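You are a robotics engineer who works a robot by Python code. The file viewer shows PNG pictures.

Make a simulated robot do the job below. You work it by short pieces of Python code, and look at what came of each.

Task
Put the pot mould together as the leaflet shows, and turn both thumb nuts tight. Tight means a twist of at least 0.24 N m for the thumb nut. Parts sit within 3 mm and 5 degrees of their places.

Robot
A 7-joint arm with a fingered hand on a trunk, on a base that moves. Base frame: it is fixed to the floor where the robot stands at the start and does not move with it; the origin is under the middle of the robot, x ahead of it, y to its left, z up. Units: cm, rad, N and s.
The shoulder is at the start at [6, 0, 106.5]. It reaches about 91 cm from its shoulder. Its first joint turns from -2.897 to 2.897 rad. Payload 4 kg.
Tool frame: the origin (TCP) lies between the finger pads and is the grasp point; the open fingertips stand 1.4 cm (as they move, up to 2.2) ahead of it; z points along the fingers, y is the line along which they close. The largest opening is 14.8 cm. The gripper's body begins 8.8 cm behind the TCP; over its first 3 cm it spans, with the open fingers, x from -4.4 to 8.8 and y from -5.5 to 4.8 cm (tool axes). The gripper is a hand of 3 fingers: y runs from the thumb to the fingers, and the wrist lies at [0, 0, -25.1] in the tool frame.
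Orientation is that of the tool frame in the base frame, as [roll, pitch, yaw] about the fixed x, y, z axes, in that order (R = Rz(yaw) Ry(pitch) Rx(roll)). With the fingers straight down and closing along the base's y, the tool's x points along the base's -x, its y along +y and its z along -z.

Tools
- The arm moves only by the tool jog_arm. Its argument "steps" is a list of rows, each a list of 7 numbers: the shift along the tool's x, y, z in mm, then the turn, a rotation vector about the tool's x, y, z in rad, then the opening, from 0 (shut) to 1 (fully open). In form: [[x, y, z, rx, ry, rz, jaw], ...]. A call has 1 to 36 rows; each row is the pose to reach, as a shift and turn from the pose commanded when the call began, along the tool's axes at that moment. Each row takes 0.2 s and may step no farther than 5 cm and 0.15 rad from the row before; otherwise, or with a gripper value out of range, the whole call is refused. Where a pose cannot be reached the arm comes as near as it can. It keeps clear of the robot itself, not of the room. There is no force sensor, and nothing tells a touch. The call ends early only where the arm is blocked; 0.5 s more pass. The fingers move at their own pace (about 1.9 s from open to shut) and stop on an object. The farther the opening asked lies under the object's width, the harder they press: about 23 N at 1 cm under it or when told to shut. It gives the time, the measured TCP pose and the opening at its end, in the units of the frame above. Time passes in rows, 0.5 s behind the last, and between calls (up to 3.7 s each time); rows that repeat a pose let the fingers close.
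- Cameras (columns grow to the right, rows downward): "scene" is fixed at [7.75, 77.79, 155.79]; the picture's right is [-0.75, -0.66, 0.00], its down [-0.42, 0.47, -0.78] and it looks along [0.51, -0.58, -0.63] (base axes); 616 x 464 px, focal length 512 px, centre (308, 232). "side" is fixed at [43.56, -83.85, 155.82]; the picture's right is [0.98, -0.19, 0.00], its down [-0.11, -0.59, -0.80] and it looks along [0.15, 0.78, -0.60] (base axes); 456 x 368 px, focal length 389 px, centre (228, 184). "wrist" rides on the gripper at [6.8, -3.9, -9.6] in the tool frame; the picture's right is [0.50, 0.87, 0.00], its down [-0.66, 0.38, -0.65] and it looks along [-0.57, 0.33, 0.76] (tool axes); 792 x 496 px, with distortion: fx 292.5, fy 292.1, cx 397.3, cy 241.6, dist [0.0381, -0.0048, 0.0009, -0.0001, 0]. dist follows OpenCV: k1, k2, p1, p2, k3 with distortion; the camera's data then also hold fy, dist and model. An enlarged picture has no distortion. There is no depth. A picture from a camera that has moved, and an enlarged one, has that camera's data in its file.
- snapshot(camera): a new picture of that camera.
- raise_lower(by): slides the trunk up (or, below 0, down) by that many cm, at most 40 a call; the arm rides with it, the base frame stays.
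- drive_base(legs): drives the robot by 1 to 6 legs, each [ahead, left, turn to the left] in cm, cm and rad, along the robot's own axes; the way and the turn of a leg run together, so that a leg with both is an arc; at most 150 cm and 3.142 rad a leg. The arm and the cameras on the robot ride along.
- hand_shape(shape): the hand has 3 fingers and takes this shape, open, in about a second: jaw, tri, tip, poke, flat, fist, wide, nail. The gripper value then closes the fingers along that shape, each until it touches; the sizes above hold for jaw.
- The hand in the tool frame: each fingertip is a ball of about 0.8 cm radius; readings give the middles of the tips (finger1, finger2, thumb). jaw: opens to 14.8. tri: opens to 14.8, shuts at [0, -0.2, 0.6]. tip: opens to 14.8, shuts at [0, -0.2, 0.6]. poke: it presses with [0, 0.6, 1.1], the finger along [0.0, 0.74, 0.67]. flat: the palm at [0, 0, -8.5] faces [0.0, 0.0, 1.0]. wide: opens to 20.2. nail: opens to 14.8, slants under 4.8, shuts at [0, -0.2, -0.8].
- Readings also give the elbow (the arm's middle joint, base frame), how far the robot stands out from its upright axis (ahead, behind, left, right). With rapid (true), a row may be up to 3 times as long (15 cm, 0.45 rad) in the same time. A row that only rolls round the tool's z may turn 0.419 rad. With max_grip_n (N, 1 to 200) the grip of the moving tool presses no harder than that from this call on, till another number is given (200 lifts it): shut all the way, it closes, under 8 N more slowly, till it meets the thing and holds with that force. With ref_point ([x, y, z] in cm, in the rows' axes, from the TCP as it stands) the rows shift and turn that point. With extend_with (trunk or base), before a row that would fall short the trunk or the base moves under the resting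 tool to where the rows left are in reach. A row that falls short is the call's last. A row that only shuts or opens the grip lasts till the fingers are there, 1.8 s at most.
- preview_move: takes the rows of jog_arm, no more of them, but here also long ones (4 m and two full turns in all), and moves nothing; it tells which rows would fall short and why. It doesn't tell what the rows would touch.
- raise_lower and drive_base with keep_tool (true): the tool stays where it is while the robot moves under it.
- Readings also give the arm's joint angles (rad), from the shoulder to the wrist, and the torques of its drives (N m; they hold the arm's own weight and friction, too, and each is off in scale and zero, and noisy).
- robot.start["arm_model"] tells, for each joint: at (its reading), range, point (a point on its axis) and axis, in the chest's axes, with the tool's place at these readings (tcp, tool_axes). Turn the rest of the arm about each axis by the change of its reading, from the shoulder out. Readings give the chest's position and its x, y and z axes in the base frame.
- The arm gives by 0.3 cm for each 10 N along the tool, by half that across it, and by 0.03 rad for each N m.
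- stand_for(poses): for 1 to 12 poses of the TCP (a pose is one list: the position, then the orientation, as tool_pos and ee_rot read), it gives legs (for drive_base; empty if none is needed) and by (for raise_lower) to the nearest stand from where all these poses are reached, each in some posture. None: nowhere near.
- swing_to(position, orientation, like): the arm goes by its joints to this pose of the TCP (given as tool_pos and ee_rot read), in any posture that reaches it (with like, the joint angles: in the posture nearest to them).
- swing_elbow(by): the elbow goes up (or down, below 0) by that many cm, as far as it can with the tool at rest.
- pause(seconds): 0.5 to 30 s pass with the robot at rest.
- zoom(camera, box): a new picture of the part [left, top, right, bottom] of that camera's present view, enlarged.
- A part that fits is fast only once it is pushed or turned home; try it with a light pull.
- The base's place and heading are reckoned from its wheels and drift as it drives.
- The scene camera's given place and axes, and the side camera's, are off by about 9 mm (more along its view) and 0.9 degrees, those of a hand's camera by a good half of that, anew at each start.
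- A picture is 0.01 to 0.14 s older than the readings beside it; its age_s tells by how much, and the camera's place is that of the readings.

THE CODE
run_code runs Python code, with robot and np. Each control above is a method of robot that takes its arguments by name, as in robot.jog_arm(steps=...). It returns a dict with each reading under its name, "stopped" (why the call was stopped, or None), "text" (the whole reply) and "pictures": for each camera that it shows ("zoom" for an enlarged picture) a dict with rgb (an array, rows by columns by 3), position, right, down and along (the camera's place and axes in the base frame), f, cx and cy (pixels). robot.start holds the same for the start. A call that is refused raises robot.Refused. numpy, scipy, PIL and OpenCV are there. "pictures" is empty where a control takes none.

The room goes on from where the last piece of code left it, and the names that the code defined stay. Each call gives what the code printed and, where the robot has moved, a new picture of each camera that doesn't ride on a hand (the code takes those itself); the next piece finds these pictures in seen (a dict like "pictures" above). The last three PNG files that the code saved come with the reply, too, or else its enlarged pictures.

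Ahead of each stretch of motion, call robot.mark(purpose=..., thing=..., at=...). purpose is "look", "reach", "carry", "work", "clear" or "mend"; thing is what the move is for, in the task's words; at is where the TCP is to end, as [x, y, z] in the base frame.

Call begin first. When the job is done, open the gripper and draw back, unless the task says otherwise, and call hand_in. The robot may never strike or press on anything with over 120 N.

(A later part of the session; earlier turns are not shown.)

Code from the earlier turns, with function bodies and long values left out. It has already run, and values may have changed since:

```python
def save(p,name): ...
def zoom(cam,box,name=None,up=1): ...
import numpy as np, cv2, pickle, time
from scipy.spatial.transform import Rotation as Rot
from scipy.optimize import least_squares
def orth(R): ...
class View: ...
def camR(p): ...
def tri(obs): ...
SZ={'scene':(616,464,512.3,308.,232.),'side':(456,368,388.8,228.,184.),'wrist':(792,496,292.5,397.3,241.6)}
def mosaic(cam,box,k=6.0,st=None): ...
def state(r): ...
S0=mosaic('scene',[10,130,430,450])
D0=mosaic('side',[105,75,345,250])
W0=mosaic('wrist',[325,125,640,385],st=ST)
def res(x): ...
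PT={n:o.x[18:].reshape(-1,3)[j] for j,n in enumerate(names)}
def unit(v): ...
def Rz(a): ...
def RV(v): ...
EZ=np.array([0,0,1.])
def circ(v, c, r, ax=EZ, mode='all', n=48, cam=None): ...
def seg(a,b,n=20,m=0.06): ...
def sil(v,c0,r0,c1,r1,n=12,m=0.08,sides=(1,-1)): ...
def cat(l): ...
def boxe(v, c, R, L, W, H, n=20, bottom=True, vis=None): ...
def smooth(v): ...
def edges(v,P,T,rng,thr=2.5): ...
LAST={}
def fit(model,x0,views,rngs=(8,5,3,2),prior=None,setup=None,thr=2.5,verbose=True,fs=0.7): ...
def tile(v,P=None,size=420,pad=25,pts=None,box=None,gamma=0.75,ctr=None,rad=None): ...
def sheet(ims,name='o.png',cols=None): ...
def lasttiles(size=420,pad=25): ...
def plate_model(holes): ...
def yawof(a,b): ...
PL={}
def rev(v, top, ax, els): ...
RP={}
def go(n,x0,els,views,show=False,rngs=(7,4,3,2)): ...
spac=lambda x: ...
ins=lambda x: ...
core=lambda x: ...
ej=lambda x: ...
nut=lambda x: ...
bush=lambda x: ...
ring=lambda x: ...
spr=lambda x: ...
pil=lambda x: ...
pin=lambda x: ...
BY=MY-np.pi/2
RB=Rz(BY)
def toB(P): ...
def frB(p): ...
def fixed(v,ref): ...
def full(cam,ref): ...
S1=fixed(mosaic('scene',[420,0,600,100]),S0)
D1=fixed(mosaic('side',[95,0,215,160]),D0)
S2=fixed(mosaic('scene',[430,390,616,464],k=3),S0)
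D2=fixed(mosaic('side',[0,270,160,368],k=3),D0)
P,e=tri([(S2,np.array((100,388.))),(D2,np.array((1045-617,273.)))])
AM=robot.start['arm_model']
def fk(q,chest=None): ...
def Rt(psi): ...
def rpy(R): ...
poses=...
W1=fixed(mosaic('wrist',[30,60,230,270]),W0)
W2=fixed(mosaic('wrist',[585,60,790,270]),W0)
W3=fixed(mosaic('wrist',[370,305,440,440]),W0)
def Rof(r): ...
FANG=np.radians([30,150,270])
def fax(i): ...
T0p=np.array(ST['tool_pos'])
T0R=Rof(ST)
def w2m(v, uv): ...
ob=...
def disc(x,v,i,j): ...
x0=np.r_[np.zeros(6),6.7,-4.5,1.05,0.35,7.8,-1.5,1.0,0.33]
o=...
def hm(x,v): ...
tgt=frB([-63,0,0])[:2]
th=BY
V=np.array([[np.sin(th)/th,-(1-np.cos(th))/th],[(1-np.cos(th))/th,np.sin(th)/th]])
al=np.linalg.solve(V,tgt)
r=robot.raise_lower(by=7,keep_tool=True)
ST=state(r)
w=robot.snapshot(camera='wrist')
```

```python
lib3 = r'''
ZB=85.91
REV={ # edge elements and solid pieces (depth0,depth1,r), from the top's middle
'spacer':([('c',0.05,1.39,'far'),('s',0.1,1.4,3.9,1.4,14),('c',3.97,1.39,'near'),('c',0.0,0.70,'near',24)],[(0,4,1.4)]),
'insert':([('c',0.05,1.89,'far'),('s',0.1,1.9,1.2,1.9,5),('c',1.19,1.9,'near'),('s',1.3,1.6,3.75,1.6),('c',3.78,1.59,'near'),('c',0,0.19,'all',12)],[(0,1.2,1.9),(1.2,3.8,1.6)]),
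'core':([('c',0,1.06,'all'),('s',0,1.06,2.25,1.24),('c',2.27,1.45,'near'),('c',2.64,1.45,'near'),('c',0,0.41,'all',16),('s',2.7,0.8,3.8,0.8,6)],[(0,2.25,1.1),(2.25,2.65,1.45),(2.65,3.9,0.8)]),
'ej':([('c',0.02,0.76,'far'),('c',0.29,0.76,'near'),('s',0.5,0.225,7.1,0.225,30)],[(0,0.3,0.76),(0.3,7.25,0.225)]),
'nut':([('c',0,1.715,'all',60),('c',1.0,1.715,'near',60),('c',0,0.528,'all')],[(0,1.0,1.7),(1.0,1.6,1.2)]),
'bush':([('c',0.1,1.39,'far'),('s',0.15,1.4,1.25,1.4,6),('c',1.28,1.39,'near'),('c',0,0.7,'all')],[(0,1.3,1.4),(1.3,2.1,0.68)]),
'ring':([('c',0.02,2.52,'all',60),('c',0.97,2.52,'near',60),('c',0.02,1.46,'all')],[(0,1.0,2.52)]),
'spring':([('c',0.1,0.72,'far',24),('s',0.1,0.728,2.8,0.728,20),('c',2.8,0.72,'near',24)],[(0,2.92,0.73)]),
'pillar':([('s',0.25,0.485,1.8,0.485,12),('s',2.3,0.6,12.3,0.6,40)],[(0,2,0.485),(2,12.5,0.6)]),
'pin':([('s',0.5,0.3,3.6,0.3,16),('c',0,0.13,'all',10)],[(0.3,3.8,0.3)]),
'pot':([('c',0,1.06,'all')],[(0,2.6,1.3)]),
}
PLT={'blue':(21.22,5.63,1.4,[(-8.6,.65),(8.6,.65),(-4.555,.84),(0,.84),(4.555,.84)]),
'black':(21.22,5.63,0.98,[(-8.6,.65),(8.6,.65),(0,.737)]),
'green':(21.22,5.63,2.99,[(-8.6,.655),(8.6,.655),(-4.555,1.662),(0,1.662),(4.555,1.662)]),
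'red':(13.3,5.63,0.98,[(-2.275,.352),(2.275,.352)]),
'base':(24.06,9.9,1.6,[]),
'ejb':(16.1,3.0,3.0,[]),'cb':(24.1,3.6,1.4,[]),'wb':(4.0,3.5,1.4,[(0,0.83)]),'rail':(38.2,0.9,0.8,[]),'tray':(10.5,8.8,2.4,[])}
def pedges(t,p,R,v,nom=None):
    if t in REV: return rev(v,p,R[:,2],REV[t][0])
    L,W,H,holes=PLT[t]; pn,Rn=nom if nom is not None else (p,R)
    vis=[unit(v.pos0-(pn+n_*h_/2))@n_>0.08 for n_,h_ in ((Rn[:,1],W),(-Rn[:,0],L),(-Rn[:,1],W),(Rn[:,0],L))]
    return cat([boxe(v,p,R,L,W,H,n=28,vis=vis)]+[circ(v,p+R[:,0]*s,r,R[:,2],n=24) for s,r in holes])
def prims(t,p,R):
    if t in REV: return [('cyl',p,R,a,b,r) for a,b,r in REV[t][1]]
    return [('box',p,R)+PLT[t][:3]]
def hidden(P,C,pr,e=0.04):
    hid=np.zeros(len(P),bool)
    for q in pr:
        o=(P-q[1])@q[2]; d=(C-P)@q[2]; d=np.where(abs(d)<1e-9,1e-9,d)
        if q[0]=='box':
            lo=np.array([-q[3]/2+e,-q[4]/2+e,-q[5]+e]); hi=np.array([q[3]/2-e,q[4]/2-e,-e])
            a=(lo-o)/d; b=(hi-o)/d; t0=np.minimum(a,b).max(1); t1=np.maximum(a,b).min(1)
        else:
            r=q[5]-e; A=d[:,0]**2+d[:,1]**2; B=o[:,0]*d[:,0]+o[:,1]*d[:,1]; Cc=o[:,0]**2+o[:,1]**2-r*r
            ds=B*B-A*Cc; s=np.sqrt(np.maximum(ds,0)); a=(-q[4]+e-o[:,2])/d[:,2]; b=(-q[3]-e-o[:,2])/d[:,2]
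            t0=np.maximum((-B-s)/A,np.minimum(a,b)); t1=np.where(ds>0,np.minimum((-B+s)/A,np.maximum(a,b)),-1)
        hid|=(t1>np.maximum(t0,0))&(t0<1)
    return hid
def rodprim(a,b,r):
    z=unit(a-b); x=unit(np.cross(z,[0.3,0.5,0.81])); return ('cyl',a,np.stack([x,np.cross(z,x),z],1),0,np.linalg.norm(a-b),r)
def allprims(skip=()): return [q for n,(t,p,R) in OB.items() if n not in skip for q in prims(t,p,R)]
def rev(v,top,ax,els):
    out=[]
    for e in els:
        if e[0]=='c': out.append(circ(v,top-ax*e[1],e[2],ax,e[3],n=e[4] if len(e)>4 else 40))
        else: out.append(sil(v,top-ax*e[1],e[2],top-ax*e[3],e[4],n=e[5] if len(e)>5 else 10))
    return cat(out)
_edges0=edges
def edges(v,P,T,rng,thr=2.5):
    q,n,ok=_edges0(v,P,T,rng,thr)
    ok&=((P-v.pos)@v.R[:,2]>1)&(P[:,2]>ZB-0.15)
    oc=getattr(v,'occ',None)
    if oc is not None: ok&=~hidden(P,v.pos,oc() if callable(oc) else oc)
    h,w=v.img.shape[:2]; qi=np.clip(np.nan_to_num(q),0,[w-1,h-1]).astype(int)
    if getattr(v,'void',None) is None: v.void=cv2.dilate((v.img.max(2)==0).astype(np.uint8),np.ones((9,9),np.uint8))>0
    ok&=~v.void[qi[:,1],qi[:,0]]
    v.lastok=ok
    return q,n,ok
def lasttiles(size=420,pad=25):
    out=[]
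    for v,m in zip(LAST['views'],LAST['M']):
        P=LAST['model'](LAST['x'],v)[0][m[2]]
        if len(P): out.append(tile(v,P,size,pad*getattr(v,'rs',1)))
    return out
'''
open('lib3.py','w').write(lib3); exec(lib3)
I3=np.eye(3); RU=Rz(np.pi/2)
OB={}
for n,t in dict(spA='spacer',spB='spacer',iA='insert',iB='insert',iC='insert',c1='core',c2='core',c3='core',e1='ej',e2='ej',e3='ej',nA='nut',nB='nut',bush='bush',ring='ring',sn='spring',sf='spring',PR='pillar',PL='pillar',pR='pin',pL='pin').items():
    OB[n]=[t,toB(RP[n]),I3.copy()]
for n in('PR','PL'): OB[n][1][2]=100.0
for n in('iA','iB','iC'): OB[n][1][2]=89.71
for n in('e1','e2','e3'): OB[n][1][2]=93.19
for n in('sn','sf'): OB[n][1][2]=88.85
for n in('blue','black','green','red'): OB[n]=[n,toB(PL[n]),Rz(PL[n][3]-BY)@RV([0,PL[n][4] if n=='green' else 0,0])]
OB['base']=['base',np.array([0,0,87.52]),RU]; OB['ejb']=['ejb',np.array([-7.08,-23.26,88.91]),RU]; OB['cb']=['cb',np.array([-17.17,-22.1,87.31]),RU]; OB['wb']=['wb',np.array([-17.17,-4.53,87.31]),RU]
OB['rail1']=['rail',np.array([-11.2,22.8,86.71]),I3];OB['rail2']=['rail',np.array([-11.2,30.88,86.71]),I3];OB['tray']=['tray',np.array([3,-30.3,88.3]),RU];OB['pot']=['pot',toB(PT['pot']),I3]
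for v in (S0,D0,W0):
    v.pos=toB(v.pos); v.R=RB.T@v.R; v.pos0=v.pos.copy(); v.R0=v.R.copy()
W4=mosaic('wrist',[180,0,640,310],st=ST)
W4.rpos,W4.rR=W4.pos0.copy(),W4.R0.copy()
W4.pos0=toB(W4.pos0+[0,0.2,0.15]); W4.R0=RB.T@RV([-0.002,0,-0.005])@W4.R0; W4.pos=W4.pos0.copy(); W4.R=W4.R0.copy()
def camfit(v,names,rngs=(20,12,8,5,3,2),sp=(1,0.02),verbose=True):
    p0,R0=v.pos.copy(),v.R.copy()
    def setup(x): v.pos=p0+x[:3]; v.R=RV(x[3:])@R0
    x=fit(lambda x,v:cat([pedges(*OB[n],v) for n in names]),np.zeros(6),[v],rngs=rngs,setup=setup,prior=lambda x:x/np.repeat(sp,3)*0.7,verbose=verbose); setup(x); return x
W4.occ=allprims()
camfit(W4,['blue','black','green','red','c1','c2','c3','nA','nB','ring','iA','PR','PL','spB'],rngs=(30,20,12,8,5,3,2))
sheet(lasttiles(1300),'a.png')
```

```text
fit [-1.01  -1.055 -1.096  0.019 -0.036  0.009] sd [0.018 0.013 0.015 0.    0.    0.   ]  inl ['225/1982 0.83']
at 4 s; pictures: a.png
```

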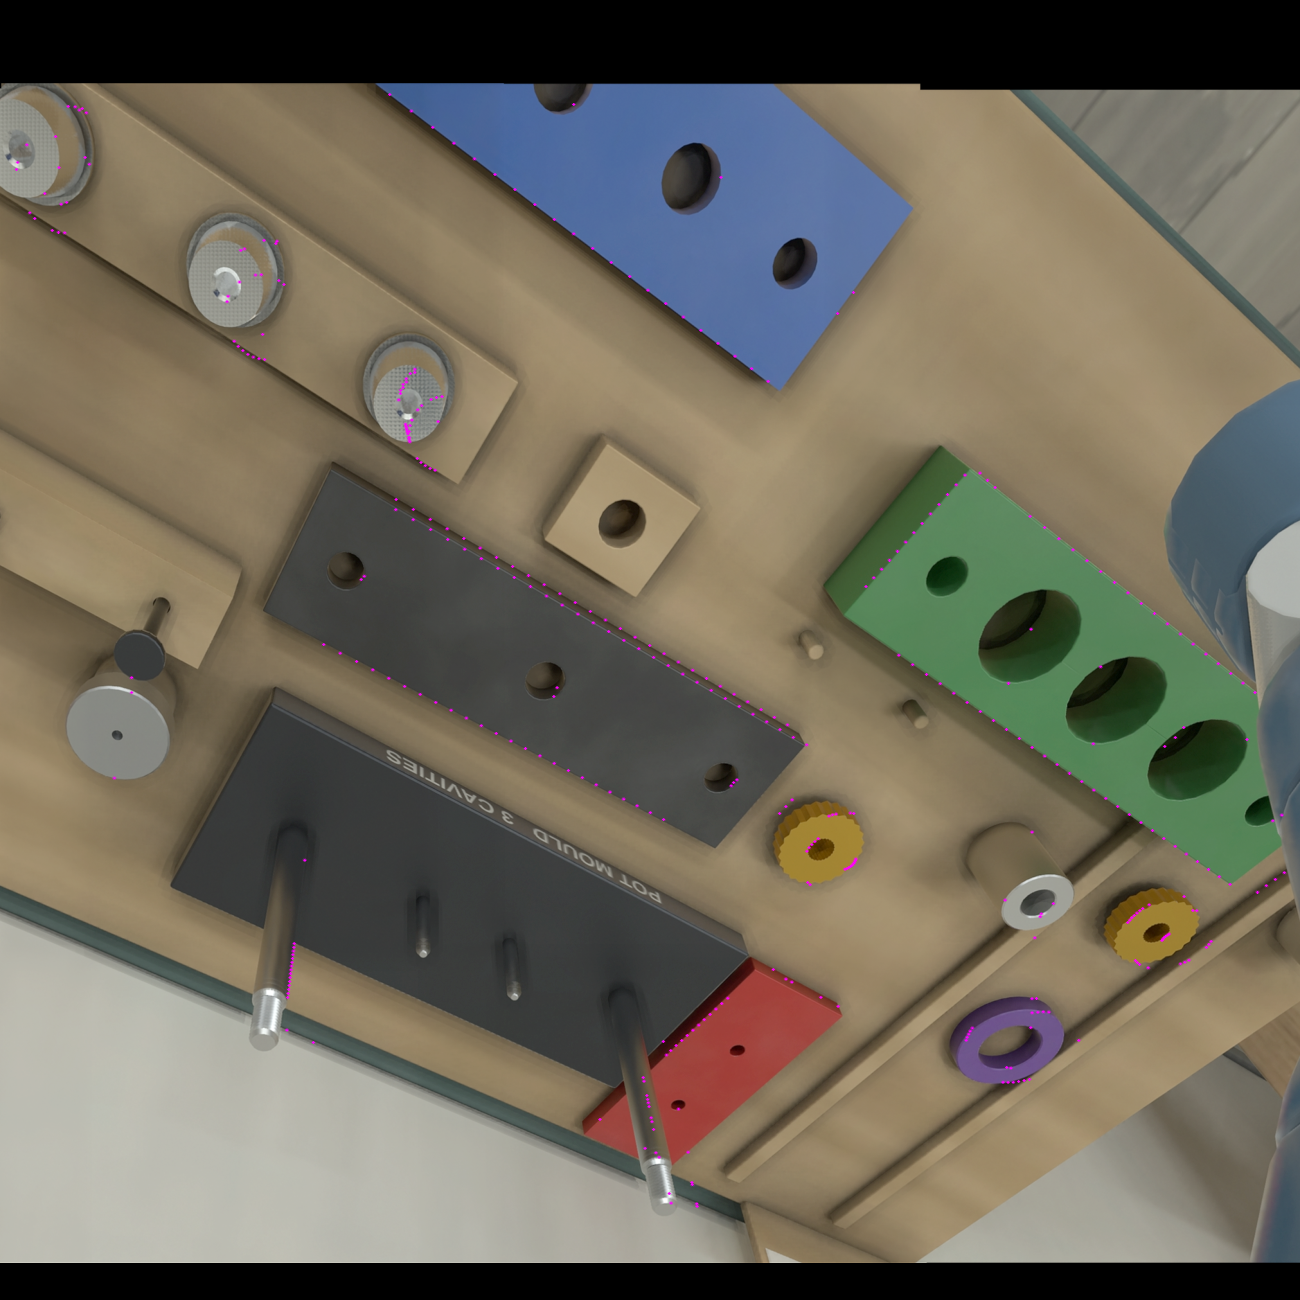

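```python
pk=dict(b5=(498,47),b4=(471,24),k1=(380,129),k2=(432,158),k3=(478,183),g1=(538,130),nA=(503,201),ring=(553,253),PR=(360,249),PL=(462,291),iA=(320,172),c3=(396,83),c2=(348,50))
def pnp(v,P,uv):
    o=least_squares(lambda x:(v.proj(P,v.pos0+x[:3],RV(x[3:])@v.R0)-uv).ravel(),np.zeros(6),loss='soft_l1',f_scale=5)
    v.pos=v.pos0+o.x[:3]; v.R=RV(o.x[3:])@v.R0; print(o.x,np.abs(o.fun).mean())
pnp(W4,np.array([toB(PT[n]) for n in pk]),np.array([w2m(W4,pk[n]) for n in pk]))
camfit(W4,['blue','black','green','red','c1','c2','c3','nA','nB','ring','iA','PR','PL','spB'],rngs=(12,8,5,3,2))
# joint refinement
VS=[S0,D0,W0,W4]
free=['blue','black','green','red','base','spA','spB','iA','iB','iC','c1','c2','c3','e1','e2','e3','nA','nB','bush','ring','sn','sf','PR','PL','pR','pL']
def joint(VS,free,rngs=(4,3,2),fixcam=()):
    for rng in rngs:
        pr=allprims()
        for v in VS: v.occ=pr
        M={(i,n):edges(v,*pedges(*OB[n],v),rng*getattr(v,'rs',1)) for i,v in enumerate(VS) for n in free}
        npar=6*len(VS)+4*len(free); H=np.zeros((npar,npar)); g=np.zeros(npar); st=[[] for v in VS]
        for (i,n),(q,nr,ok) in M.items():
            if ok.sum()==0: continue
            v=VS[i]; j=free.index(n); t,p,R=OB[n]; P=pedges(t,p,R,v)[0][ok]; q=q[ok]; nr=nr[ok]
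            def f(y): return ((v.proj((P-p)@Rz(y[9]).T+p+y[6:9],v.pos+y[:3],RV(y[3:6])@v.R)-q)*nr).sum(1)/getattr(v,'rs',1)
            r=f(np.zeros(10)); J=np.stack([(f(e*1e-4)-r)/1e-4 for e in np.eye(10)],1); w=1/(1+(r/0.6)**2); st[i]+=list(r)
            if t in REV: J[:,9]=0
            idx=np.r_[6*i:6*i+6,6*len(VS)+4*j:6*len(VS)+4*j+4]; H[np.ix_(idx,idx)]+=J.T@(J*w[:,None]); g[idx]+=J.T@(w*r)
        d=np.r_[np.tile([1,1,1,1e3,1e3,1e3],len(VS)),np.tile([1,1,1,10],len(free))]*1.
        for i,v in enumerate(VS):
            if v in fixcam: d[6*i:6*i+6]=1e12
        # level prior: everything stands on the board
        for j,n in enumerate(free):
            if n in ZN: k=6*len(VS)+4*j+2; H[k,k]+=1/0.006**2; g[k]+=(OB[n][1][2]-ZN[n])/0.006**2
            if n in('PR','PL','pR','pL'):
                k=6*len(VS)+4*j; H[k,k]+=1e5; g[k]+=OB[n][1][0]*1e5
                H[k+1,k+1]+=1e5; g[k+1]+=(OB[n][1][1]-dict(PR=-8.6,PL=8.6,pR=-2.277,pL=2.277)[n])*1e5
        x=-np.linalg.solve(H+np.diag(d),g)
        for i,v in enumerate(VS): v.pos=v.pos+x[6*i:6*i+3]; v.R=RV(x[6*i+3:6*i+6])@v.R
        for j,n in enumerate(free):
            y=x[6*len(VS)+4*j:][:4]; OB[n][1]=OB[n][1]+y[:3]; OB[n][2]=Rz(y[3])@OB[n][2]
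        print(['%d %.2f'%(len(s),np.median(np.abs(s))) for s in st],np.abs(x[:6*len(VS)]).max())
ZN=dict(blue=87.31,black=86.91,red=86.91,spA=89.91,spB=89.91,iA=89.71,iB=89.71,iC=89.71,nA=87.52,nB=87.52,c1=89.96,c2=89.96,c3=89.96,ring=86.92,PR=100,PL=100)
joint(VS,free,rngs=(4,3,3,2,2,2,2))
for v in VS: print(v.pos,v.pos-v.pos0,Rot.from_matrix(v.R@v.R0.T).as_rotvec())
for n in free: print(n,OB[n][1],np.round(np.arctan2(OB[n][2][1,0],OB[n][2][0,0]),4))
```

```text
[0.746 0.865 0.167 0.002 0.005 0.014] 3.8567298126899914
  fit [-0.294 -0.037 -0.304  0.001 -0.004 -0.003] sd [0.006 0.005 0.005 0.    0.    0.   ]  inl ['1323/1982 0.50']
['2746 0.33', '2666 0.28', '2211 0.34', '2215 0.59'] 0.13708212202697242
['2714 0.30', '2654 0.25', '2196 0.27', '2204 0.52'] 0.07659355814062689
['2709 0.28', '2654 0.24', '2199 0.26', '2208 0.50'] 0.04370269276584642
['2694 0.28', '2640 0.23', '2192 0.26', '2166 0.46'] 0.02682187848229018
['2694 0.28', '2641 0.23', '2191 0.26', '2170 0.46'] 0.018807243916901677
['2692 0.28', '2641 0.23', '2190 0.26', '2175 0.47'] 0.014926037197808203
['2690 0.28', '2638 0.22', '2191 0.26', '2181 0.47'] 0.011925632550667246
[-50.866  64.779 154.168] [-0.021 -0.135  0.33 ] [0.002 0.002 0.001]
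[ -62.035 -100.741  155.886] [-0.007  0.058  0.029] [-0.  0. -0.]
[-49.302 -35.742 127.8  ] [ 0.037 -0.084 -0.16 ] [ 0.002 -0.001  0.001]
[-24.764 -17.465 127.72 ] [ 0.327  0.833 -0.18 ] [ 0.002 -0.001  0.01 ]
blue [-25.96  -13.362  87.316] 1.5687
black [-10.956  -3.376  86.903] 1.5969
green [-21.809  14.111  89.385] 1.5712
red [ 2.435 16.081 86.917] -0.0056
base [ 0.    -0.014 87.509] 1.5719
spA [-24.62  -30.365  89.913] 0.0
spB [-14.377  18.667  89.912] 0.0
iA [ -2.041 -16.733  89.709] 0.0
iB [-29.786  25.002  89.708] 0.0
iC [-19.111  34.237  89.708] 0.0
c1 [-17.174 -25.281  89.957] 0.0
c2 [-17.178 -19.218  89.958] 0.0
c3 [-17.176 -13.151  89.956] 0.0
e1 [ -7.077 -29.322  93.182] 0.0
e2 [ -7.078 -23.254  93.181] 0.0
e3 [ -7.073 -17.192  93.175] 0.0
nA [-10.913  10.784  87.525] 0.0
nB [-15.331  26.817  87.531] 0.0
bush [-28.456 -35.173  88.05 ] 0.0
ring [-6.892 27.59  86.908] 0.0
sn [ -9.412 -34.098  88.848] 0.0
sf [ -6.218 -33.393  88.888] 0.0
PR [  0.     -8.598 100.   ] 0.0
PL [  0.      8.598 100.   ] 0.0
pR [-0.    -2.277 91.284] 0.0
pL [-0.     2.276 91.285] 0.0
at 4 s; pictures: none, as the robot has not moved
```

```python
lib4 = r'''
def Rof(r): return Rot.from_euler('xyz',r['ee_rot']).as_matrix()
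def rv(R): return Rot.from_matrix(R).as_rotvec()
DOWN=np.diag([-1.,1,-1])
def Rp(psi,tilt=(0,0,0)): return RV(tilt)@Rz(np.radians(psi))@DOWN
def psiof(R): M=R@DOWN; return np.degrees(np.arctan2(M[1,0],M[0,0]))
def tiltof(R): z=-R[:,2]; return np.cross(EZ,z)[:2]
def r2b(p,R): return CAL['R']@np.asarray(p)+CAL['t'],CAL['R']@R
def tool(st=None):
    st=st or ST; return r2b(st['tool_pos'],Rof(st))
def jawof(w): return float(np.clip(w/14.8,0,1))
def plan(wps,p0,R0,jaw0,acc=1.0):
    # wps: dicts p, R (opt), jaw (opt, from the start of that leg), v (cm a row), r (corner radius)
    P=[p0]+[np.asarray(w['p'],float) for w in wps]; Rs=[R0]
    for w in wps: Rs.append(w.get('R',Rs[-1]) if w.get('R') is not None else Rs[-1])
    n=len(wps); L=[np.linalg.norm(P[i+1]-P[i]) for i in range(n)]
    drv=[np.asarray(wps[i]['rv']) if 'rv' in wps[i] else rv(Rs[i+1]@Rs[i].T) for i in range(n)]
    Le=[max(L[i],np.linalg.norm(drv[i])*4,1e-3) for i in range(n)]
    S=np.r_[0,np.cumsum(Le)]; s=np.linspace(0,S[-1],max(int(S[-1]/0.02),50))
    k=np.clip(np.searchsorted(S,s,'right')-1,0,n-1); f=(s-S[k])/np.array(Le)[k]
    Pa=np.array(P); X=Pa[k]+(Pa[k+1]-Pa[k])*f[:,None]
    for i in range(1,n):
        r=min(wps[i-1].get('r',2.5),Le[i-1]*(0.5 if i>1 else 0.9),Le[i]*(0.5 if i<n-1 else 0.9))
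        if r<=0: continue
        m=abs(s-S[i])<r; t=((s[m]-S[i]+r)/(2*r))[:,None]
        a=Pa[i]+(Pa[i-1]-Pa[i])*r/Le[i-1]; b=Pa[i]+(Pa[i+1]-Pa[i])*r/Le[i]
        X[m]=(1-t)**2*a+2*t*(1-t)*Pa[i]+t*t*b
    vl=np.array([min(wps[i].get('v',4.0),wps[i].get('w',0.14)*Le[i]/max(np.linalg.norm(drv[i]),1e-9)) for i in range(n)])[k]
    ds=s[1]-s[0]; v=vl.copy(); v[0]=min(v[0],0.3); v[-1]=min(v[-1],0.15)
    for i in range(1,len(v)): v[i]=min(v[i],np.sqrt(v[i-1]**2+2*acc*ds))
    for i in range(len(v)-2,-1,-1): v[i]=min(v[i],np.sqrt(v[i+1]**2+2*acc*ds))
    t=np.r_[0,np.cumsum(ds/((v[1:]+v[:-1])/2))]; N=max(int(np.ceil(t[-1])),1)
    si=np.interp(np.arange(1,N+1)*t[-1]/N,t,s); out=[]; J=[]
    j=jaw0
    for w in wps: j=w.get('jaw',j); J.append(j)
    for a in si:
        i=min(max(np.searchsorted(S,a-1e-9,'right')-1,0),n-1); ff=(a-S[i])/Le[i]
        out.append((np.array([np.interp(a,s,X[:,c]) for c in range(3)]),RV(drv[i]*ff)@Rs[i],J[i]))
    return out
def torows(tr,p0,R0):
    rows=[]; last=np.zeros(3)
    for p,R,j in tr:
        w=rv(R0.T@R); a=np.linalg.norm(w)
        if a>1e-6:
            c=[w*(1+2*np.pi*k/a) for k in(-1,0,1)]; w=min(c,key=lambda u:np.linalg.norm(u-last))
        last=w; rows.append([float(x) for x in np.r_[R0.T@(p-p0)*10,w,j]])
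    return rows
def report(r,tgt=None):
    p,R=tool(); s='t=%.1f tcp %s psi %.2f tilt %s w=%.2f q7=%.2f'%(r['time_s'],p,psiof(R),tiltof(R),r['grip_width'],r['joint angles'][6])
    s+=' | off cmd %s %s'%(p-r2b(*CMD)[0],rv(R@r2b(*CMD)[1].T))
    if r['stopped']: s+=' STOPPED '+str(r['stopped'])
    print(s)
HIST=[]
def run(tr,p0,R0,quiet=False,**kw):
    # p0,R0: the pose (board axes) that counts as the commanded one
    global ST,CMD,JAW
    while tr:
        n=len(tr) if len(tr)<=36 else int(np.ceil(len(tr)/np.ceil(len(tr)/36))); part,tr=tr[:n],tr[n:]
        rows=torows(part,p0,R0); r=robot.jog_arm(steps=rows,**kw); ST=state(r); w=np.array(rows[-1])
        CMD=(CMD[0]+CMD[1]@w[:3]/10,CMD[1]@RV(w[3:6])); JAW=w[6]; p0,R0=part[-1][:2]; HIST.append((ST,CMD))
        if not quiet or r['stopped']: report(r)
        if r['stopped']: print(r['text']); raise RuntimeError('stopped')
    return r
def go(wps,base='meas',acc=1.0,dry=False,**kw):
    p0,R0=tool() if base=='meas' else r2b(*CMD)
    tr=plan(wps,p0,R0,JAW,acc)
    if dry:
        print(len(tr),'rows'); rows=torows(tr,p0,R0); idx=np.unique(np.linspace(0,len(rows)-1,min(len(rows),36)).astype(int))
        print(robot.preview_move(steps=[rows[i] for i in idx])['text']); return tr
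    return run(tr,p0,R0,**kw)
def grip(j,n=1,**kw):
    p0,R0=tool(); r=run([(p0,R0,j)]*n,p0,R0,**kw); print('   tips',r['fingertips']); return r
def mark(purpose,thing,at): robot.mark(purpose=purpose,thing=thing,at=[float(x) for x in CAL['R'].T@(np.asarray(at,float)-CAL['t'])])
CAMP=np.array([6.8,-3.9,-9.6])
def wcam(st):
    p,R=tool(st); return p+R@CAL['cp'],R@CAL['cR']
def pix(cam,P):
    W,H,f0,cx0,cy0=SZ[cam]
    pos,R=wcam(ST) if cam=='wrist' else ((S0.pos,S0.R) if cam=='scene' else (D0.pos,D0.R))
    q=(np.atleast_2d(P)-pos)@R; n=q[:,:2]/q[:,2:]
    if cam=='wrist': r2=np.minimum((n**2).sum(1,keepdims=True),3); n=n*(1+0.0381*r2-0.0048*r2*r2)
    return n*f0+[cx0,cy0]
def look(cam,P=None,pad=1.0,k=None,box=None):
    if box is None:
        P=np.atleast_2d(P); Q=np.concatenate([P+pad*e for e in np.r_[np.eye(3),-np.eye(3)]]); uv=pix(cam,Q); box=np.r_[uv.min(0),uv.max(0)]
    k=k or (3.0 if cam=='wrist' else 6.0); v=mosaic(cam,box,k,ST); v.rpos,v.rR=v.pos0.copy(),v.R0.copy()
    v.pos,v.R=wcam(ST) if cam=='wrist' else ((S0.pos.copy(),S0.R.copy()) if cam=='scene' else (D0.pos.copy(),D0.R.copy()))
    v.pos0,v.R0=v.pos.copy(),v.R.copy(); v.occ=lambda:allprims()+handprims(v.st); return v
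def handprims(st,rr=1.15):
    p,R=tool(st); out=[]
    for t in st['fingertips']:
        t=np.array(t); r=np.hypot(*t[:2]); e=np.r_[t[:2]/r,0]; K=[t+[0,0,0.8]]+[e*a+EZ*b for a,b in knuckles(r)]
        out+=[rodprim(p+R@K[i],p+R@K[i+1],rr) for i in range(len(K)-1)]
    out.append(rodprim(p+R@[0,0,-8.6],p+R@[0,0,-28],4.0))
    return out
def knuckles(r): 
    f=(r-0.8)/7.4; return [(r-0.2*f+0.6*(1-f),-1.5),(3.6+3.1*f,-4.6),(3.3,-9)]
'''
open('lib4.py','w').write(lib4); exec(lib4)
cR0=Rof(W4.st).T@orth(W4.rR); print(cR0, Rof(W4.st).T@(W4.rpos-W4.st['tool_pos']))
print(Rof(W0.st).T@(np.array([37.5,-18.71,127.81])-W0.st['tool_pos']))
CAL=dict(cp=CAMP.copy(),cR=cR0.copy())
Rr=W4.R@W4.rR.T; print('rot',rv(Rr@RB))
CAL['R']=Rz(rv(Rr)[2]); CAL['t']=W4.pos-CAL['R']@W4.rpos
CMD=(np.array(ST['tool_pos']),Rof(ST)); JAW=1.0
print(tool()[0],psiof(tool()[1]))
h=OB['spA'][1]+[0,0,5.5]
tr=go([dict(p=h,R=Rp(-90),jaw=jawof(5.0))],dry=True)
```

```text
[[ 0.5   -0.656 -0.566]
 [ 0.866  0.379  0.327]
 [ 0.    -0.653  0.757]] [ 6.787 -3.911 -9.784]
[ 6.842 -3.87  -9.665]
rot [ 0.001 -0.001  0.005]
[-18.019 -13.473 117.94 ] 0.7410818742678915
14 rows
every row is in reach
fingertips at the last pose, as now bent (base frame): [[61.5, 0.4, 94.9], [65.5, -13.2, 94.9], [51.7, -9.8, 94.9]]
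at 4 s; pictures: scene, side
```

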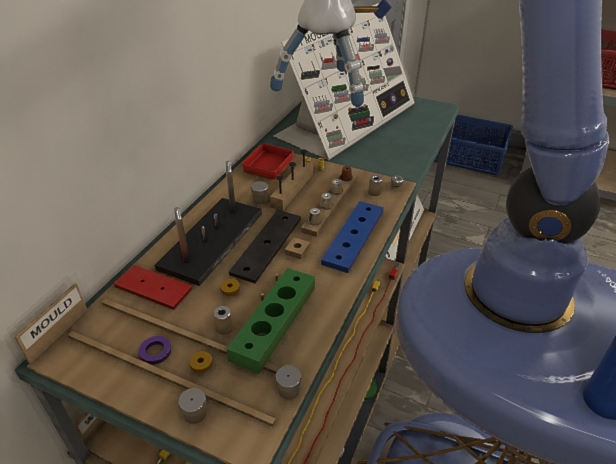

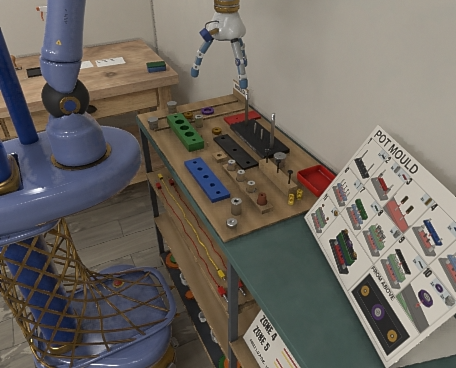

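```python
h=OB['spA'][1]+[0,0,4.0]
mark('reach','spacer',OB['spA'][1]+[0,0,-0.2])
r=go([dict(p=h+[0,0,3],R=Rp(-90),jaw=jawof(5.0)),dict(p=h)]); print(r['text'])
w=robot.snapshot(camera='wrist'); save(w['pictures']['wrist'],'w.png')
p=tool()[0]
s=look('scene',[p+[0,0,10],p-[0,0,8]],pad=5.5); d=look('side',[p+[0,0,10],p-[0,0,8]],pad=5.5)
sheet([tile(v,ctr=p+[0,0,2],rad=11,size=640) for v in(s,d)],'a.png')
```

```text
t=7.6 tcp [-24.748 -30.253  94.18 ] psi -89.74 tilt [0.001 0.001] w=4.91 q7=-1.19 | off cmd [-0.129  0.112  0.267] [0.001 0.001 0.005]
time_s: 7.6
tool_pos: [59.41, -7.47, 94.21]
ee_rot: [-3.141, -0.001, 1.857]
grip_width: 4.91
shape: jaw
fingertips: [[2.87, 1.53, 0.65], [-2.8, 1.64, 0.65], [0.09, -3.26, 0.63]]
joint angles: [0.286, 0.621, -0.646, 1.874, 0.503, 0.815, -1.189]
joint torques: [-0.53, -10.41, -4.6, -4.33, 0.01, 0.06, 0.0]
elbow: [42.18, 11.51, 139.28]
joints allow a turn about the tool's z of: [4.712, -3.142]
trunk travel left (down, up): [-57.0, 2.0]
robot x, y, heading: [14.11, 12.01, 0.294]
stands out: [42.5, 30.7, 33.2, 38.1]
chest position: [14.42, 11.79, 113.51]
chest axes: [[0.957, 0.2902, -0.0001], [-0.2902, 0.957, 0.0], [0.0001, 0.0, 1.0]]
at 8 s; pictures: scene, side, w.png, a.png
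```

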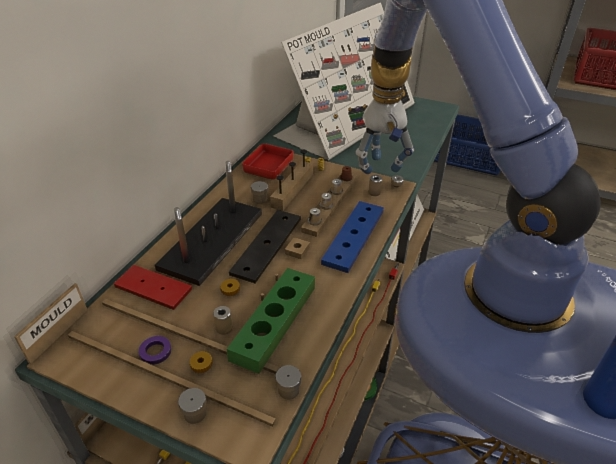

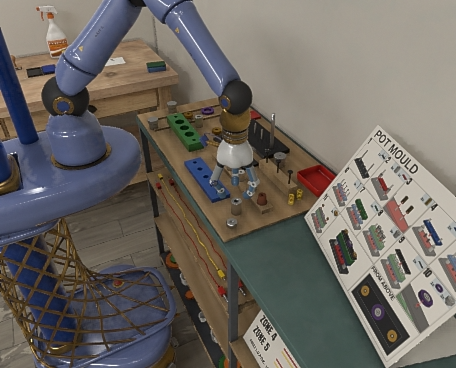

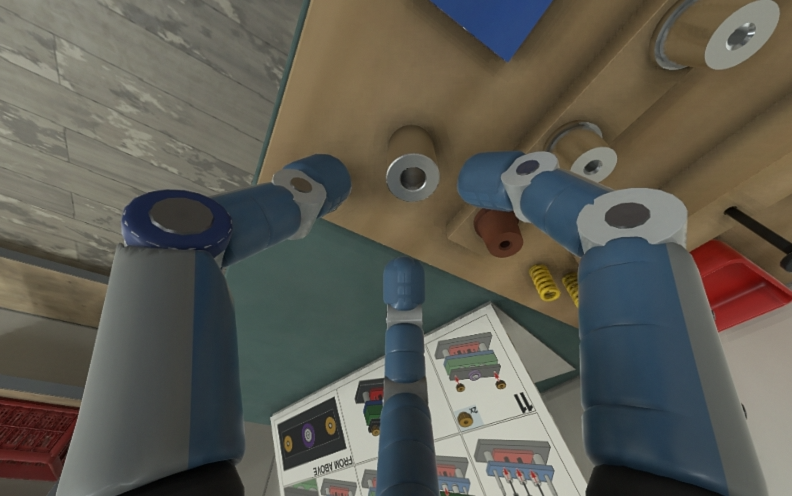

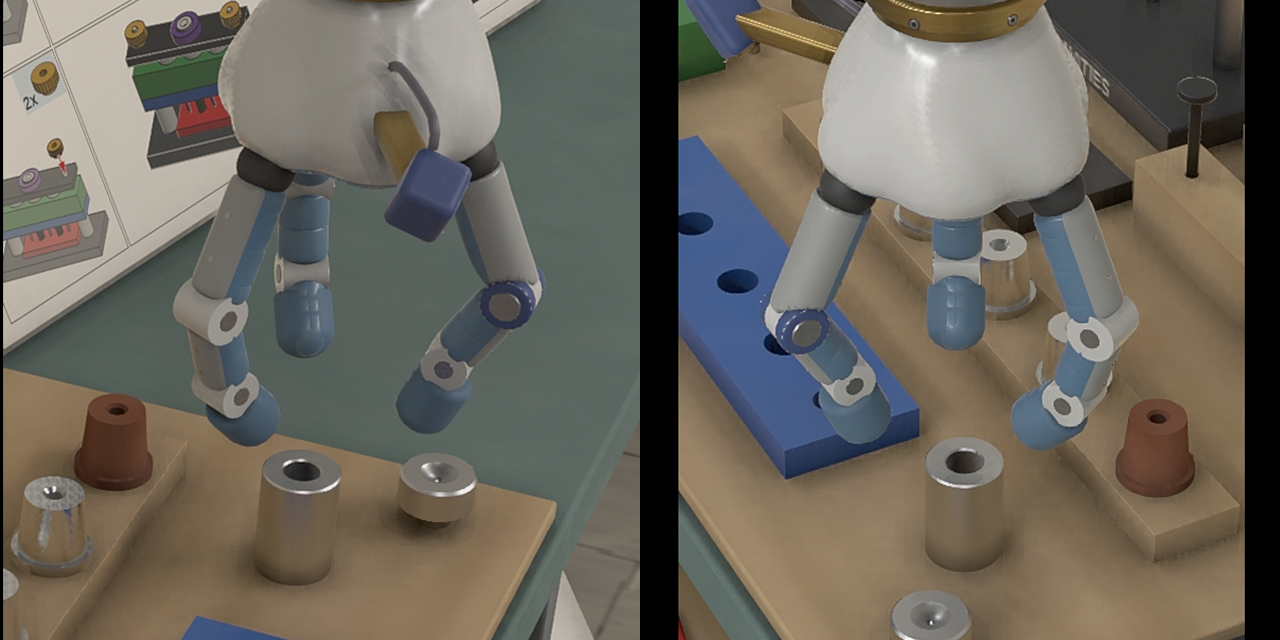

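```python
W5=look('wrist',box=[340,0,792,320],k=3); W5.rs=1.5
pk=dict(spA=(412,177),c1=(594,167),c2=(742,36),pot=(505,243),sn=(547,294))
pnp(W5,np.array([OB[n][1] for n in pk]),np.array([w2m(W5,pk[n]) for n in pk]))
camfit(W5,['blue','spA','c1','c2','sn','e1','pot'],rngs=(8,5,3,2))
sheet(lasttiles(900),'a.png')
WV=[W4,W5]
def handeye(WV,verbose=True,tiltsd=0.001):
    def un(x): return Rz(x[3])@RV([x[4],x[5],0]),x[:3],CAMP+x[6:9],RV(x[9:12])@cR0
    def res(x):
        R,t,cp,cR=un(x); r=[x[4:6]/tiltsd,x[6:9]/0.35,x[9:12]/0.008]
        for v in WV:
            Rm=R@Rof(v.st); pm=R@np.array(v.st['tool_pos'])+t
            r+=[(pm+Rm@cp-v.pos)/0.05,rv(Rm@cR@v.R.T)/0.0015]
        # the first view, before the drive: height and tilt only
        Rm=Rof(W0.st); r+=[[((np.array(W0.st['tool_pos'])+Rm@cp)[2]+t[2]-W0.pos[2])/0.1],((Rm@cR)[2]-W0.R[2])/0.002]
        return np.concatenate(r)
    o=least_squares(res,np.r_[CAL['t'],rv(CAL['R'])[2],np.zeros(8)])
    sd=np.sqrt(np.diag(np.linalg.inv(o.jac.T@o.jac)))
    if verbose: print('x',np.round(o.x,4)*np.r_[1,1,1,1,1e3,1e3,1,1,1,1e3,1e3,1e3]); print('sd',sd); print((o.fun[8:-4].reshape(-1,6)*np.r_[0.05,0.05,0.05,1.5,1.5,1.5]),o.fun[-4:])
    return dict(zip(('R','t','cp','cR'),un(o.x)))
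C2=handeye(WV)
```

```text
[-0.734 -1.066 -0.328  0.003 -0.022  0.016] 1.7011248330319375
  fit [ 0.304  0.34   0.258 -0.005  0.024 -0.017] sd [0.019 0.016 0.013 0.001 0.001 0.   ]  inl ['276/744 0.36']
x [-80.351  -6.637   0.059  -0.282   0.3     0.6    -0.565   0.143  -0.      0.7    -2.5     0.1  ]
sd [0.139 0.415 0.353 0.008 0.001 0.001 0.052 0.067 0.35  0.001 0.001 0.008]
[[-0.004 -0.007 -0.126 -0.799 -1.181 -0.865]
 [ 0.004  0.007  0.126  0.461 -0.396  0.867]] [ 0.033  0.696 -0.316 -0.275]
at 8 s; pictures: a.png
```

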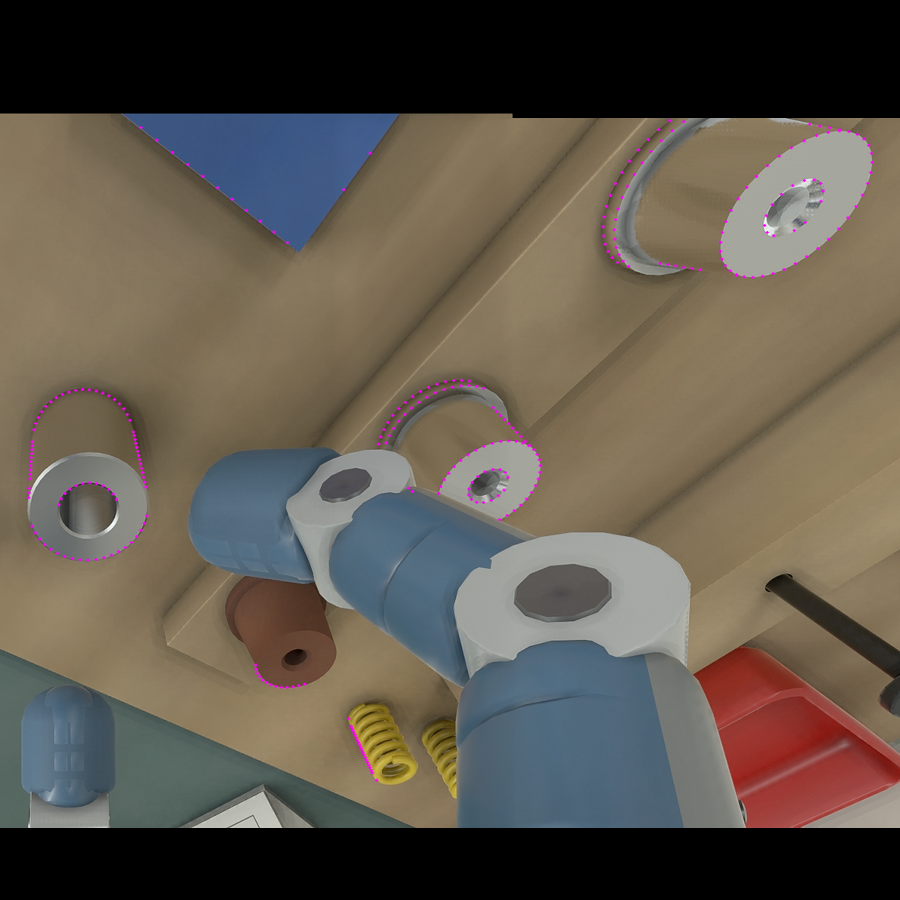

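```python
CAL=C2
FANG=np.radians([30,150,270])
def ellsil(v,c,A,axis,n=24,span=1.25):
    # ellipsoid c + A u; the part of its outline toward 'axis'
    Ai=np.linalg.inv(A); w=Ai@(v.pos-c); D=np.linalg.norm(w); w=w/D; a=Ai@axis; e1=unit(a-w*(a@w)); e2=np.cross(w,e1)
    t=np.linspace(-span,span,n)[:,None]; rr=np.sqrt(1-1/D**2)
    U=w/D+rr*(np.cos(t)*e1+np.sin(t)*e2); T=-np.sin(t)*e1+np.cos(t)*e2
    return c+U@A.T,unit(T@A.T)
def tipmodel(p,R,v,r,al,abc,z=0.62,fing=(0,1,2)):
    out=[]
    for i in fing:
        er,et=fax(i); ax=np.cos(al)*EZ-np.sin(al)*er; nn=np.cross(et,ax)
        A=R@np.stack([et*abc[0],nn*abc[1],ax*abc[2]],1); out.append(ellsil(v,p+R@(er*r+EZ*z),A,R@ax))
    return cat(out)
W6=look('wrist',box=[270,140,540,320],k=3); W6.pos,W6.R=W5.pos.copy(),W5.R.copy(); W6.rs=2
for v in(s,d,W6): v.occ=None
p,R=tool(); print(p)
x=fit(lambda x,v:tipmodel(x[:3],R,v,x[3],x[4],x[5:8]),np.r_[p,3.26,0.5,1.07,0.85,0.85],[s,d,W6],rngs=(8,6,4,3,2),prior=lambda x:(x[4:8]-[0.5,1.07,0.85,0.85])/[0.1,0.05,0.05,0.05])
print('cam in tool',R.T@(W5.pos-x[:3])-CAMP)
sheet(lasttiles(500),'a.png')
```

```text
[-25.329 -30.407  94.232]
  fit [-25.175 -30.492  94.204   3.509   0.496   1.008   1.011   0.855] sd [0.004 0.004 0.022 0.014 0.057 0.011 0.008 0.027]  inl ['39/72 0.88', '71/72 0.25', '57/72 0.35']
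cam in tool [-0.486 -0.015  0.097]
at 8 s; pictures: a.png
```

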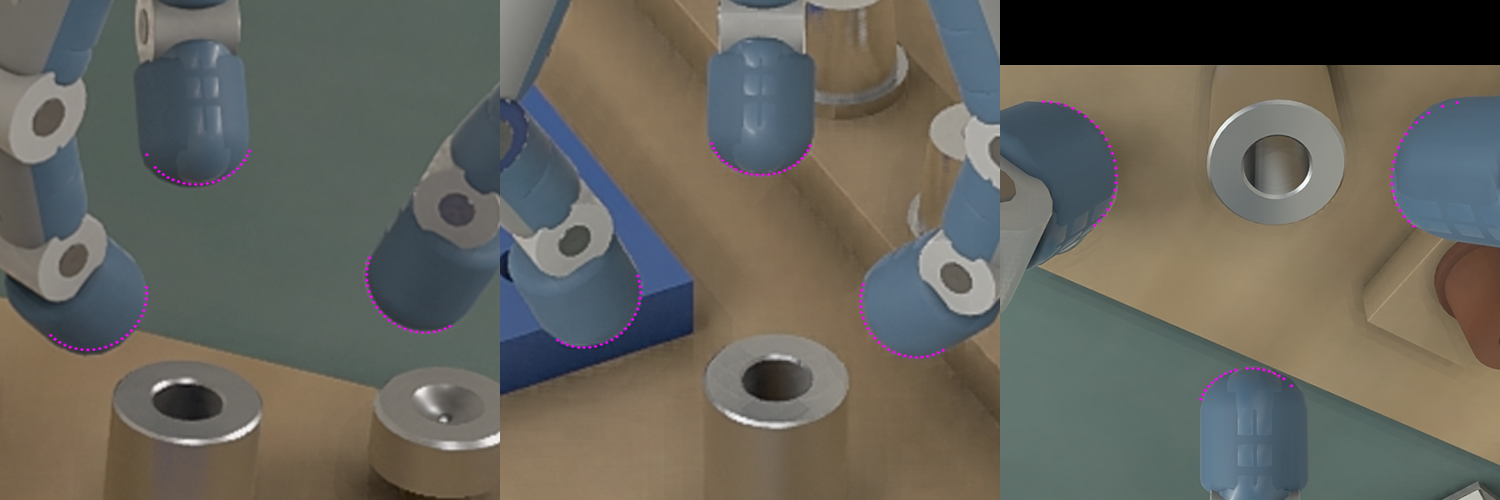

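```python
CAL['t']=CAL['t']+np.array([-25.22,-30.46,94.15])-tool()[0]
g=OB['spA'][1]+[0,0,0.12]
go([dict(p=g+[0,0,2.2],R=Rp(-90),v=2),dict(p=g,v=1.2)])
r=grip(0.0,max_grip_n=10); print(r['text'])
p=tool()[0]
def three(P,pad=3.5,wpad=None,k=3):
    return [look('scene',P,pad=pad),look('side',P,pad=pad),look('wrist',P,pad=wpad or pad,k=k)]
vs=three([p,p-[0,0,3]])
sheet([tile(v,ctr=p-[0,0,1],rad=4.5,size=500) for v in vs],'a.png')
```

```text
t=8.9 tcp [-24.386 -30.482  89.85 ] psi -90.24 tilt [0.002 0.002] w=4.91 q7=-1.21 | off cmd [0.102 0.001 0.083] [0.003 0.003 0.   ]
t=10.4 tcp [-24.411 -30.496  89.88 ] psi -90.24 tilt [0.002 0.002] w=2.24 q7=-1.21 | off cmd [ 0.078 -0.012  0.113] [0.003 0.003 0.   ]
   tips [[1.69, 1.05, 0.61], [-1.75, 0.99, 0.59], [0.01, -1.89, 0.63]]
time_s: 10.4
tool_pos: [60.2, -7.28, 89.94]
ee_rot: [-3.14, -0.002, 1.849]
grip_width: 2.24
shape: jaw
fingertips: [[1.69, 1.05, 0.61], [-1.75, 0.99, 0.59], [0.01, -1.89, 0.63]]
joint angles: [0.328, 0.709, -0.579, 1.871, 0.562, 0.735, -1.21]
joint torques: [0.05, -10.97, -4.15, -3.95, 0.19, -0.05, -0.06]
elbow: [43.99, 10.66, 136.99]
joints allow a turn about the tool's z of: [4.712, -3.142]
trunk travel left (down, up): [-57.0, 2.0]
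robot x, y, heading: [14.11, 12.01, 0.294]
stands out: [43.1, 30.7, 33.2, 37.3]
chest position: [14.42, 11.78, 113.51]
chest axes: [[0.957, 0.2902, 0.0], [-0.2902, 0.957, 0.0001], [0.0, -0.0001, 1.0]]
at 10 s; pictures: scene, side, a.png
```

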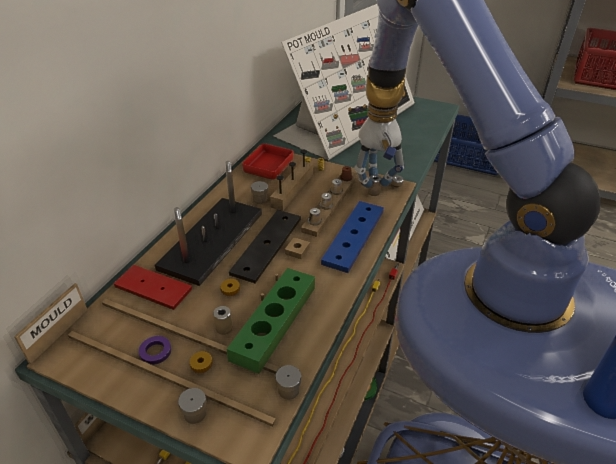

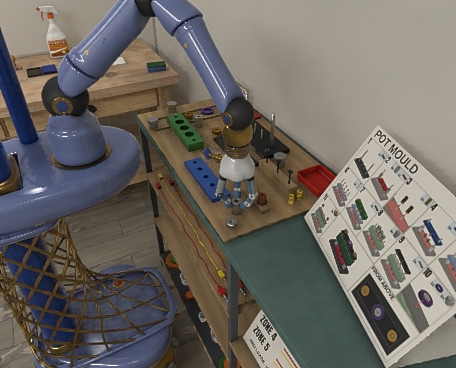

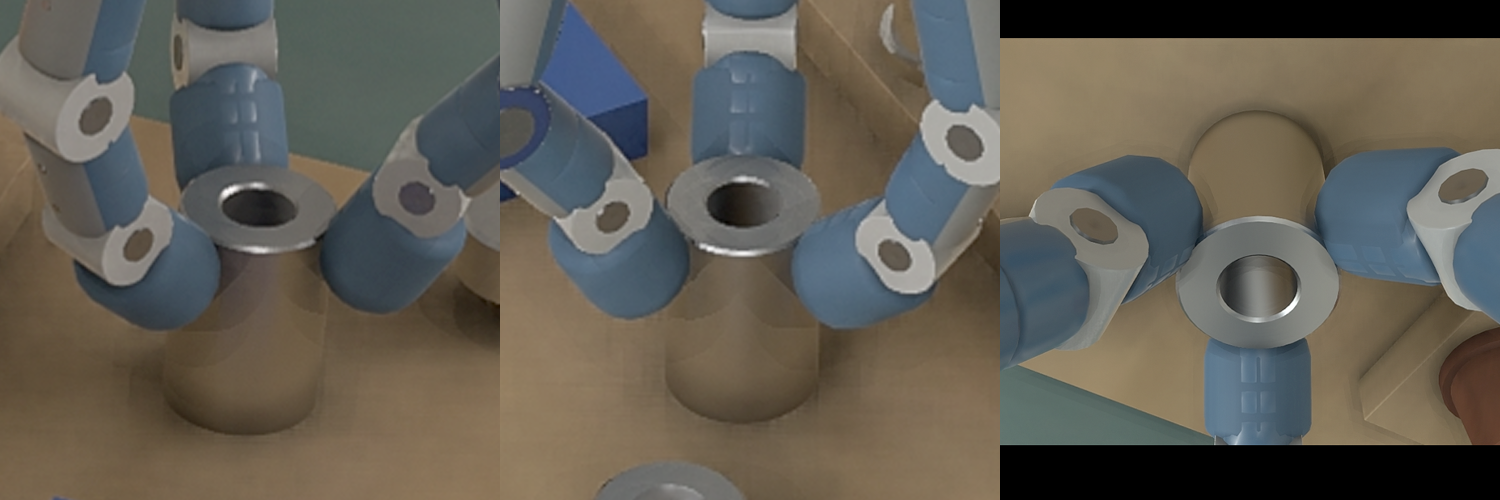

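```python
lib5 = r'''
def knuckles(r):
    f=(r-0.8)/7.4; return [(r+1.3-1.6*f**1.5,-1.3),(5.3+1.4*f,-4.3),(3.3,-9)]
def wfull(k=2.5,box=(60,0,740,400)):
    v=look('wrist',box=list(box),k=k); v.rs=1.2; return v
def inview(v,skip=()):
    out=[]
    for n,(t,p,R) in OB.items():
        if n in skip or t in('rail','tray','pot','cb','ejb','wb'): continue
        P=pedges(t,p,R,v)[0]; z=(P-v.pos)@v.R[:,2]; uv=v.proj(P); h,w=v.img.shape[:2]
        if ((z>2)&(uv[:,0]>0)&(uv[:,0]<w)&(uv[:,1]>0)&(uv[:,1]<h)).sum()>10: out.append(n)
    return out
def locate(v,skip=(),rngs=(16,10,6,4,3,2),sp=(0.15,0.002),add=True):
    names=inview(v,skip); camfit(v,names,rngs=rngs,sp=sp,verbose=False)
    r=LAST['rr'][0]; R=v.R@CAL['cR'].T; p=v.pos-R@CAL['cp']; pm,Rm=tool(v.st)
    print('  seen tcp',p,'psi %.2f'%psiof(R),'tilt',tiltof(R),'| minus reading',p-pm,rv(R@Rm.T),'minus cmd',p-r2b(*CMD)[0],'inl %d/%d %.2f'%((abs(r)<1).sum(),len(r),np.median(abs(r))),'sd',LAST['sd'][:3].max().round(3))
    v.tool=(p,R); v.cmd=CMD
    if add: WV.append(v)
    return p,R
def partfit(n,views,rngs=(12,8,5,3,2),sp=(0.5,0.05),verbose=True,lock=None):
    t,p0,R0=OB[n]; p0=p0.copy(); R0=R0.copy(); s=np.repeat(sp,3).astype(float)
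    if t in REV: s[5]=1e-4
    if lock is not None: s[lock]=1e-4
    def setup(x): OB[n][1]=p0+x[:3]; OB[n][2]=RV(x[3:])@R0
    x=fit(lambda x,v:pedges(t,p0+x[:3],RV(x[3:])@R0,v,(p0,R0)),np.zeros(6),views,rngs=rngs,setup=setup,prior=lambda x:x/s*0.7,verbose=False); setup(x)
    if verbose: print('  %s at'%n,OB[n][1],'tilt',np.cross(EZ,OB[n][2][:,2])[:2],('yaw %.4f'%np.arctan2(OB[n][2][1,0],OB[n][2][0,0]) if t in PLT else ''),'sd',LAST['sd'][:5].round(3),['%d/%d %.2f'%((abs(r)<1).sum(),len(r),np.median(abs(r)) if len(r) else -1) for r in LAST['rr']])
    return x
'''
open('lib5.py','w').write(lib5); exec(lib5)
w=wfull(); pt,Rt_=locate(w,skip=['spA'])
ims=lasttiles(700)
partfit('spA',[vs[0],vs[1],w]); ims2=lasttiles(350)
print('in hand',Rt_.T@(OB['spA'][1]-pt))
sheet(ims,'a.png'); sheet(ims2,'b.png')
for st,c in HIST:
    q=fk(st['joint angles']); Rc=np.array(st['chest axes']).T
    print(np.array(st['tool_pos'])-c[0], Rc@q[0]+st['chest position']-c[0], rv(Rof(st)@c[1].T), rv(Rc@q[1]@c[1].T))
C2=handeye(WV)
```

```text
seen tcp [-24.673 -30.341  89.908] psi -90.41 tilt [-0.     0.001] | minus reading [-0.263  0.155  0.029] [-0.003 -0.001 -0.003] minus cmd [-0.185  0.143  0.142] inl 136/179 0.43 sd 0.015
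  spA at [-24.499 -30.359  89.929] tilt [0.002 0.014]  sd [0.007 0.007 0.007 0.003 0.003] ['28/54 0.98', '37/52 0.64', '34/51 0.74']
in hand [-0.017  0.175 -0.021]
[-0.155  0.071  0.267] [-0.109 -0.011  0.334] [0.001 0.001 0.005] [ 0.001 -0.     0.005]
[0.098 0.03  0.083] [-0.042  0.032  0.196] [0.003 0.004 0.   ] [0.003 0.004 0.   ]
[0.078 0.01  0.113] [-0.137  0.055  0.162] [0.003 0.004 0.   ] [ 0.004  0.005 -0.001]
x [-80.376  -6.624   0.048  -0.282  -0.1     0.7    -0.562   0.069   0.007   0.2    -3.1     1.6  ]
sd [0.134 0.412 0.353 0.008 0.001 0.001 0.046 0.061 0.35  0.001 0.001 0.008]
[[-0.004 -0.006 -0.152 -0.56  -1.662 -1.844]
 [-0.069  0.076  0.103 -0.475 -0.73  -0.111]
 [ 0.073 -0.07   0.052  1.823  0.856  2.007]] [-0.152  0.75  -0.005 -0.006]
at 10 s; pictures: a.png, b.png
```

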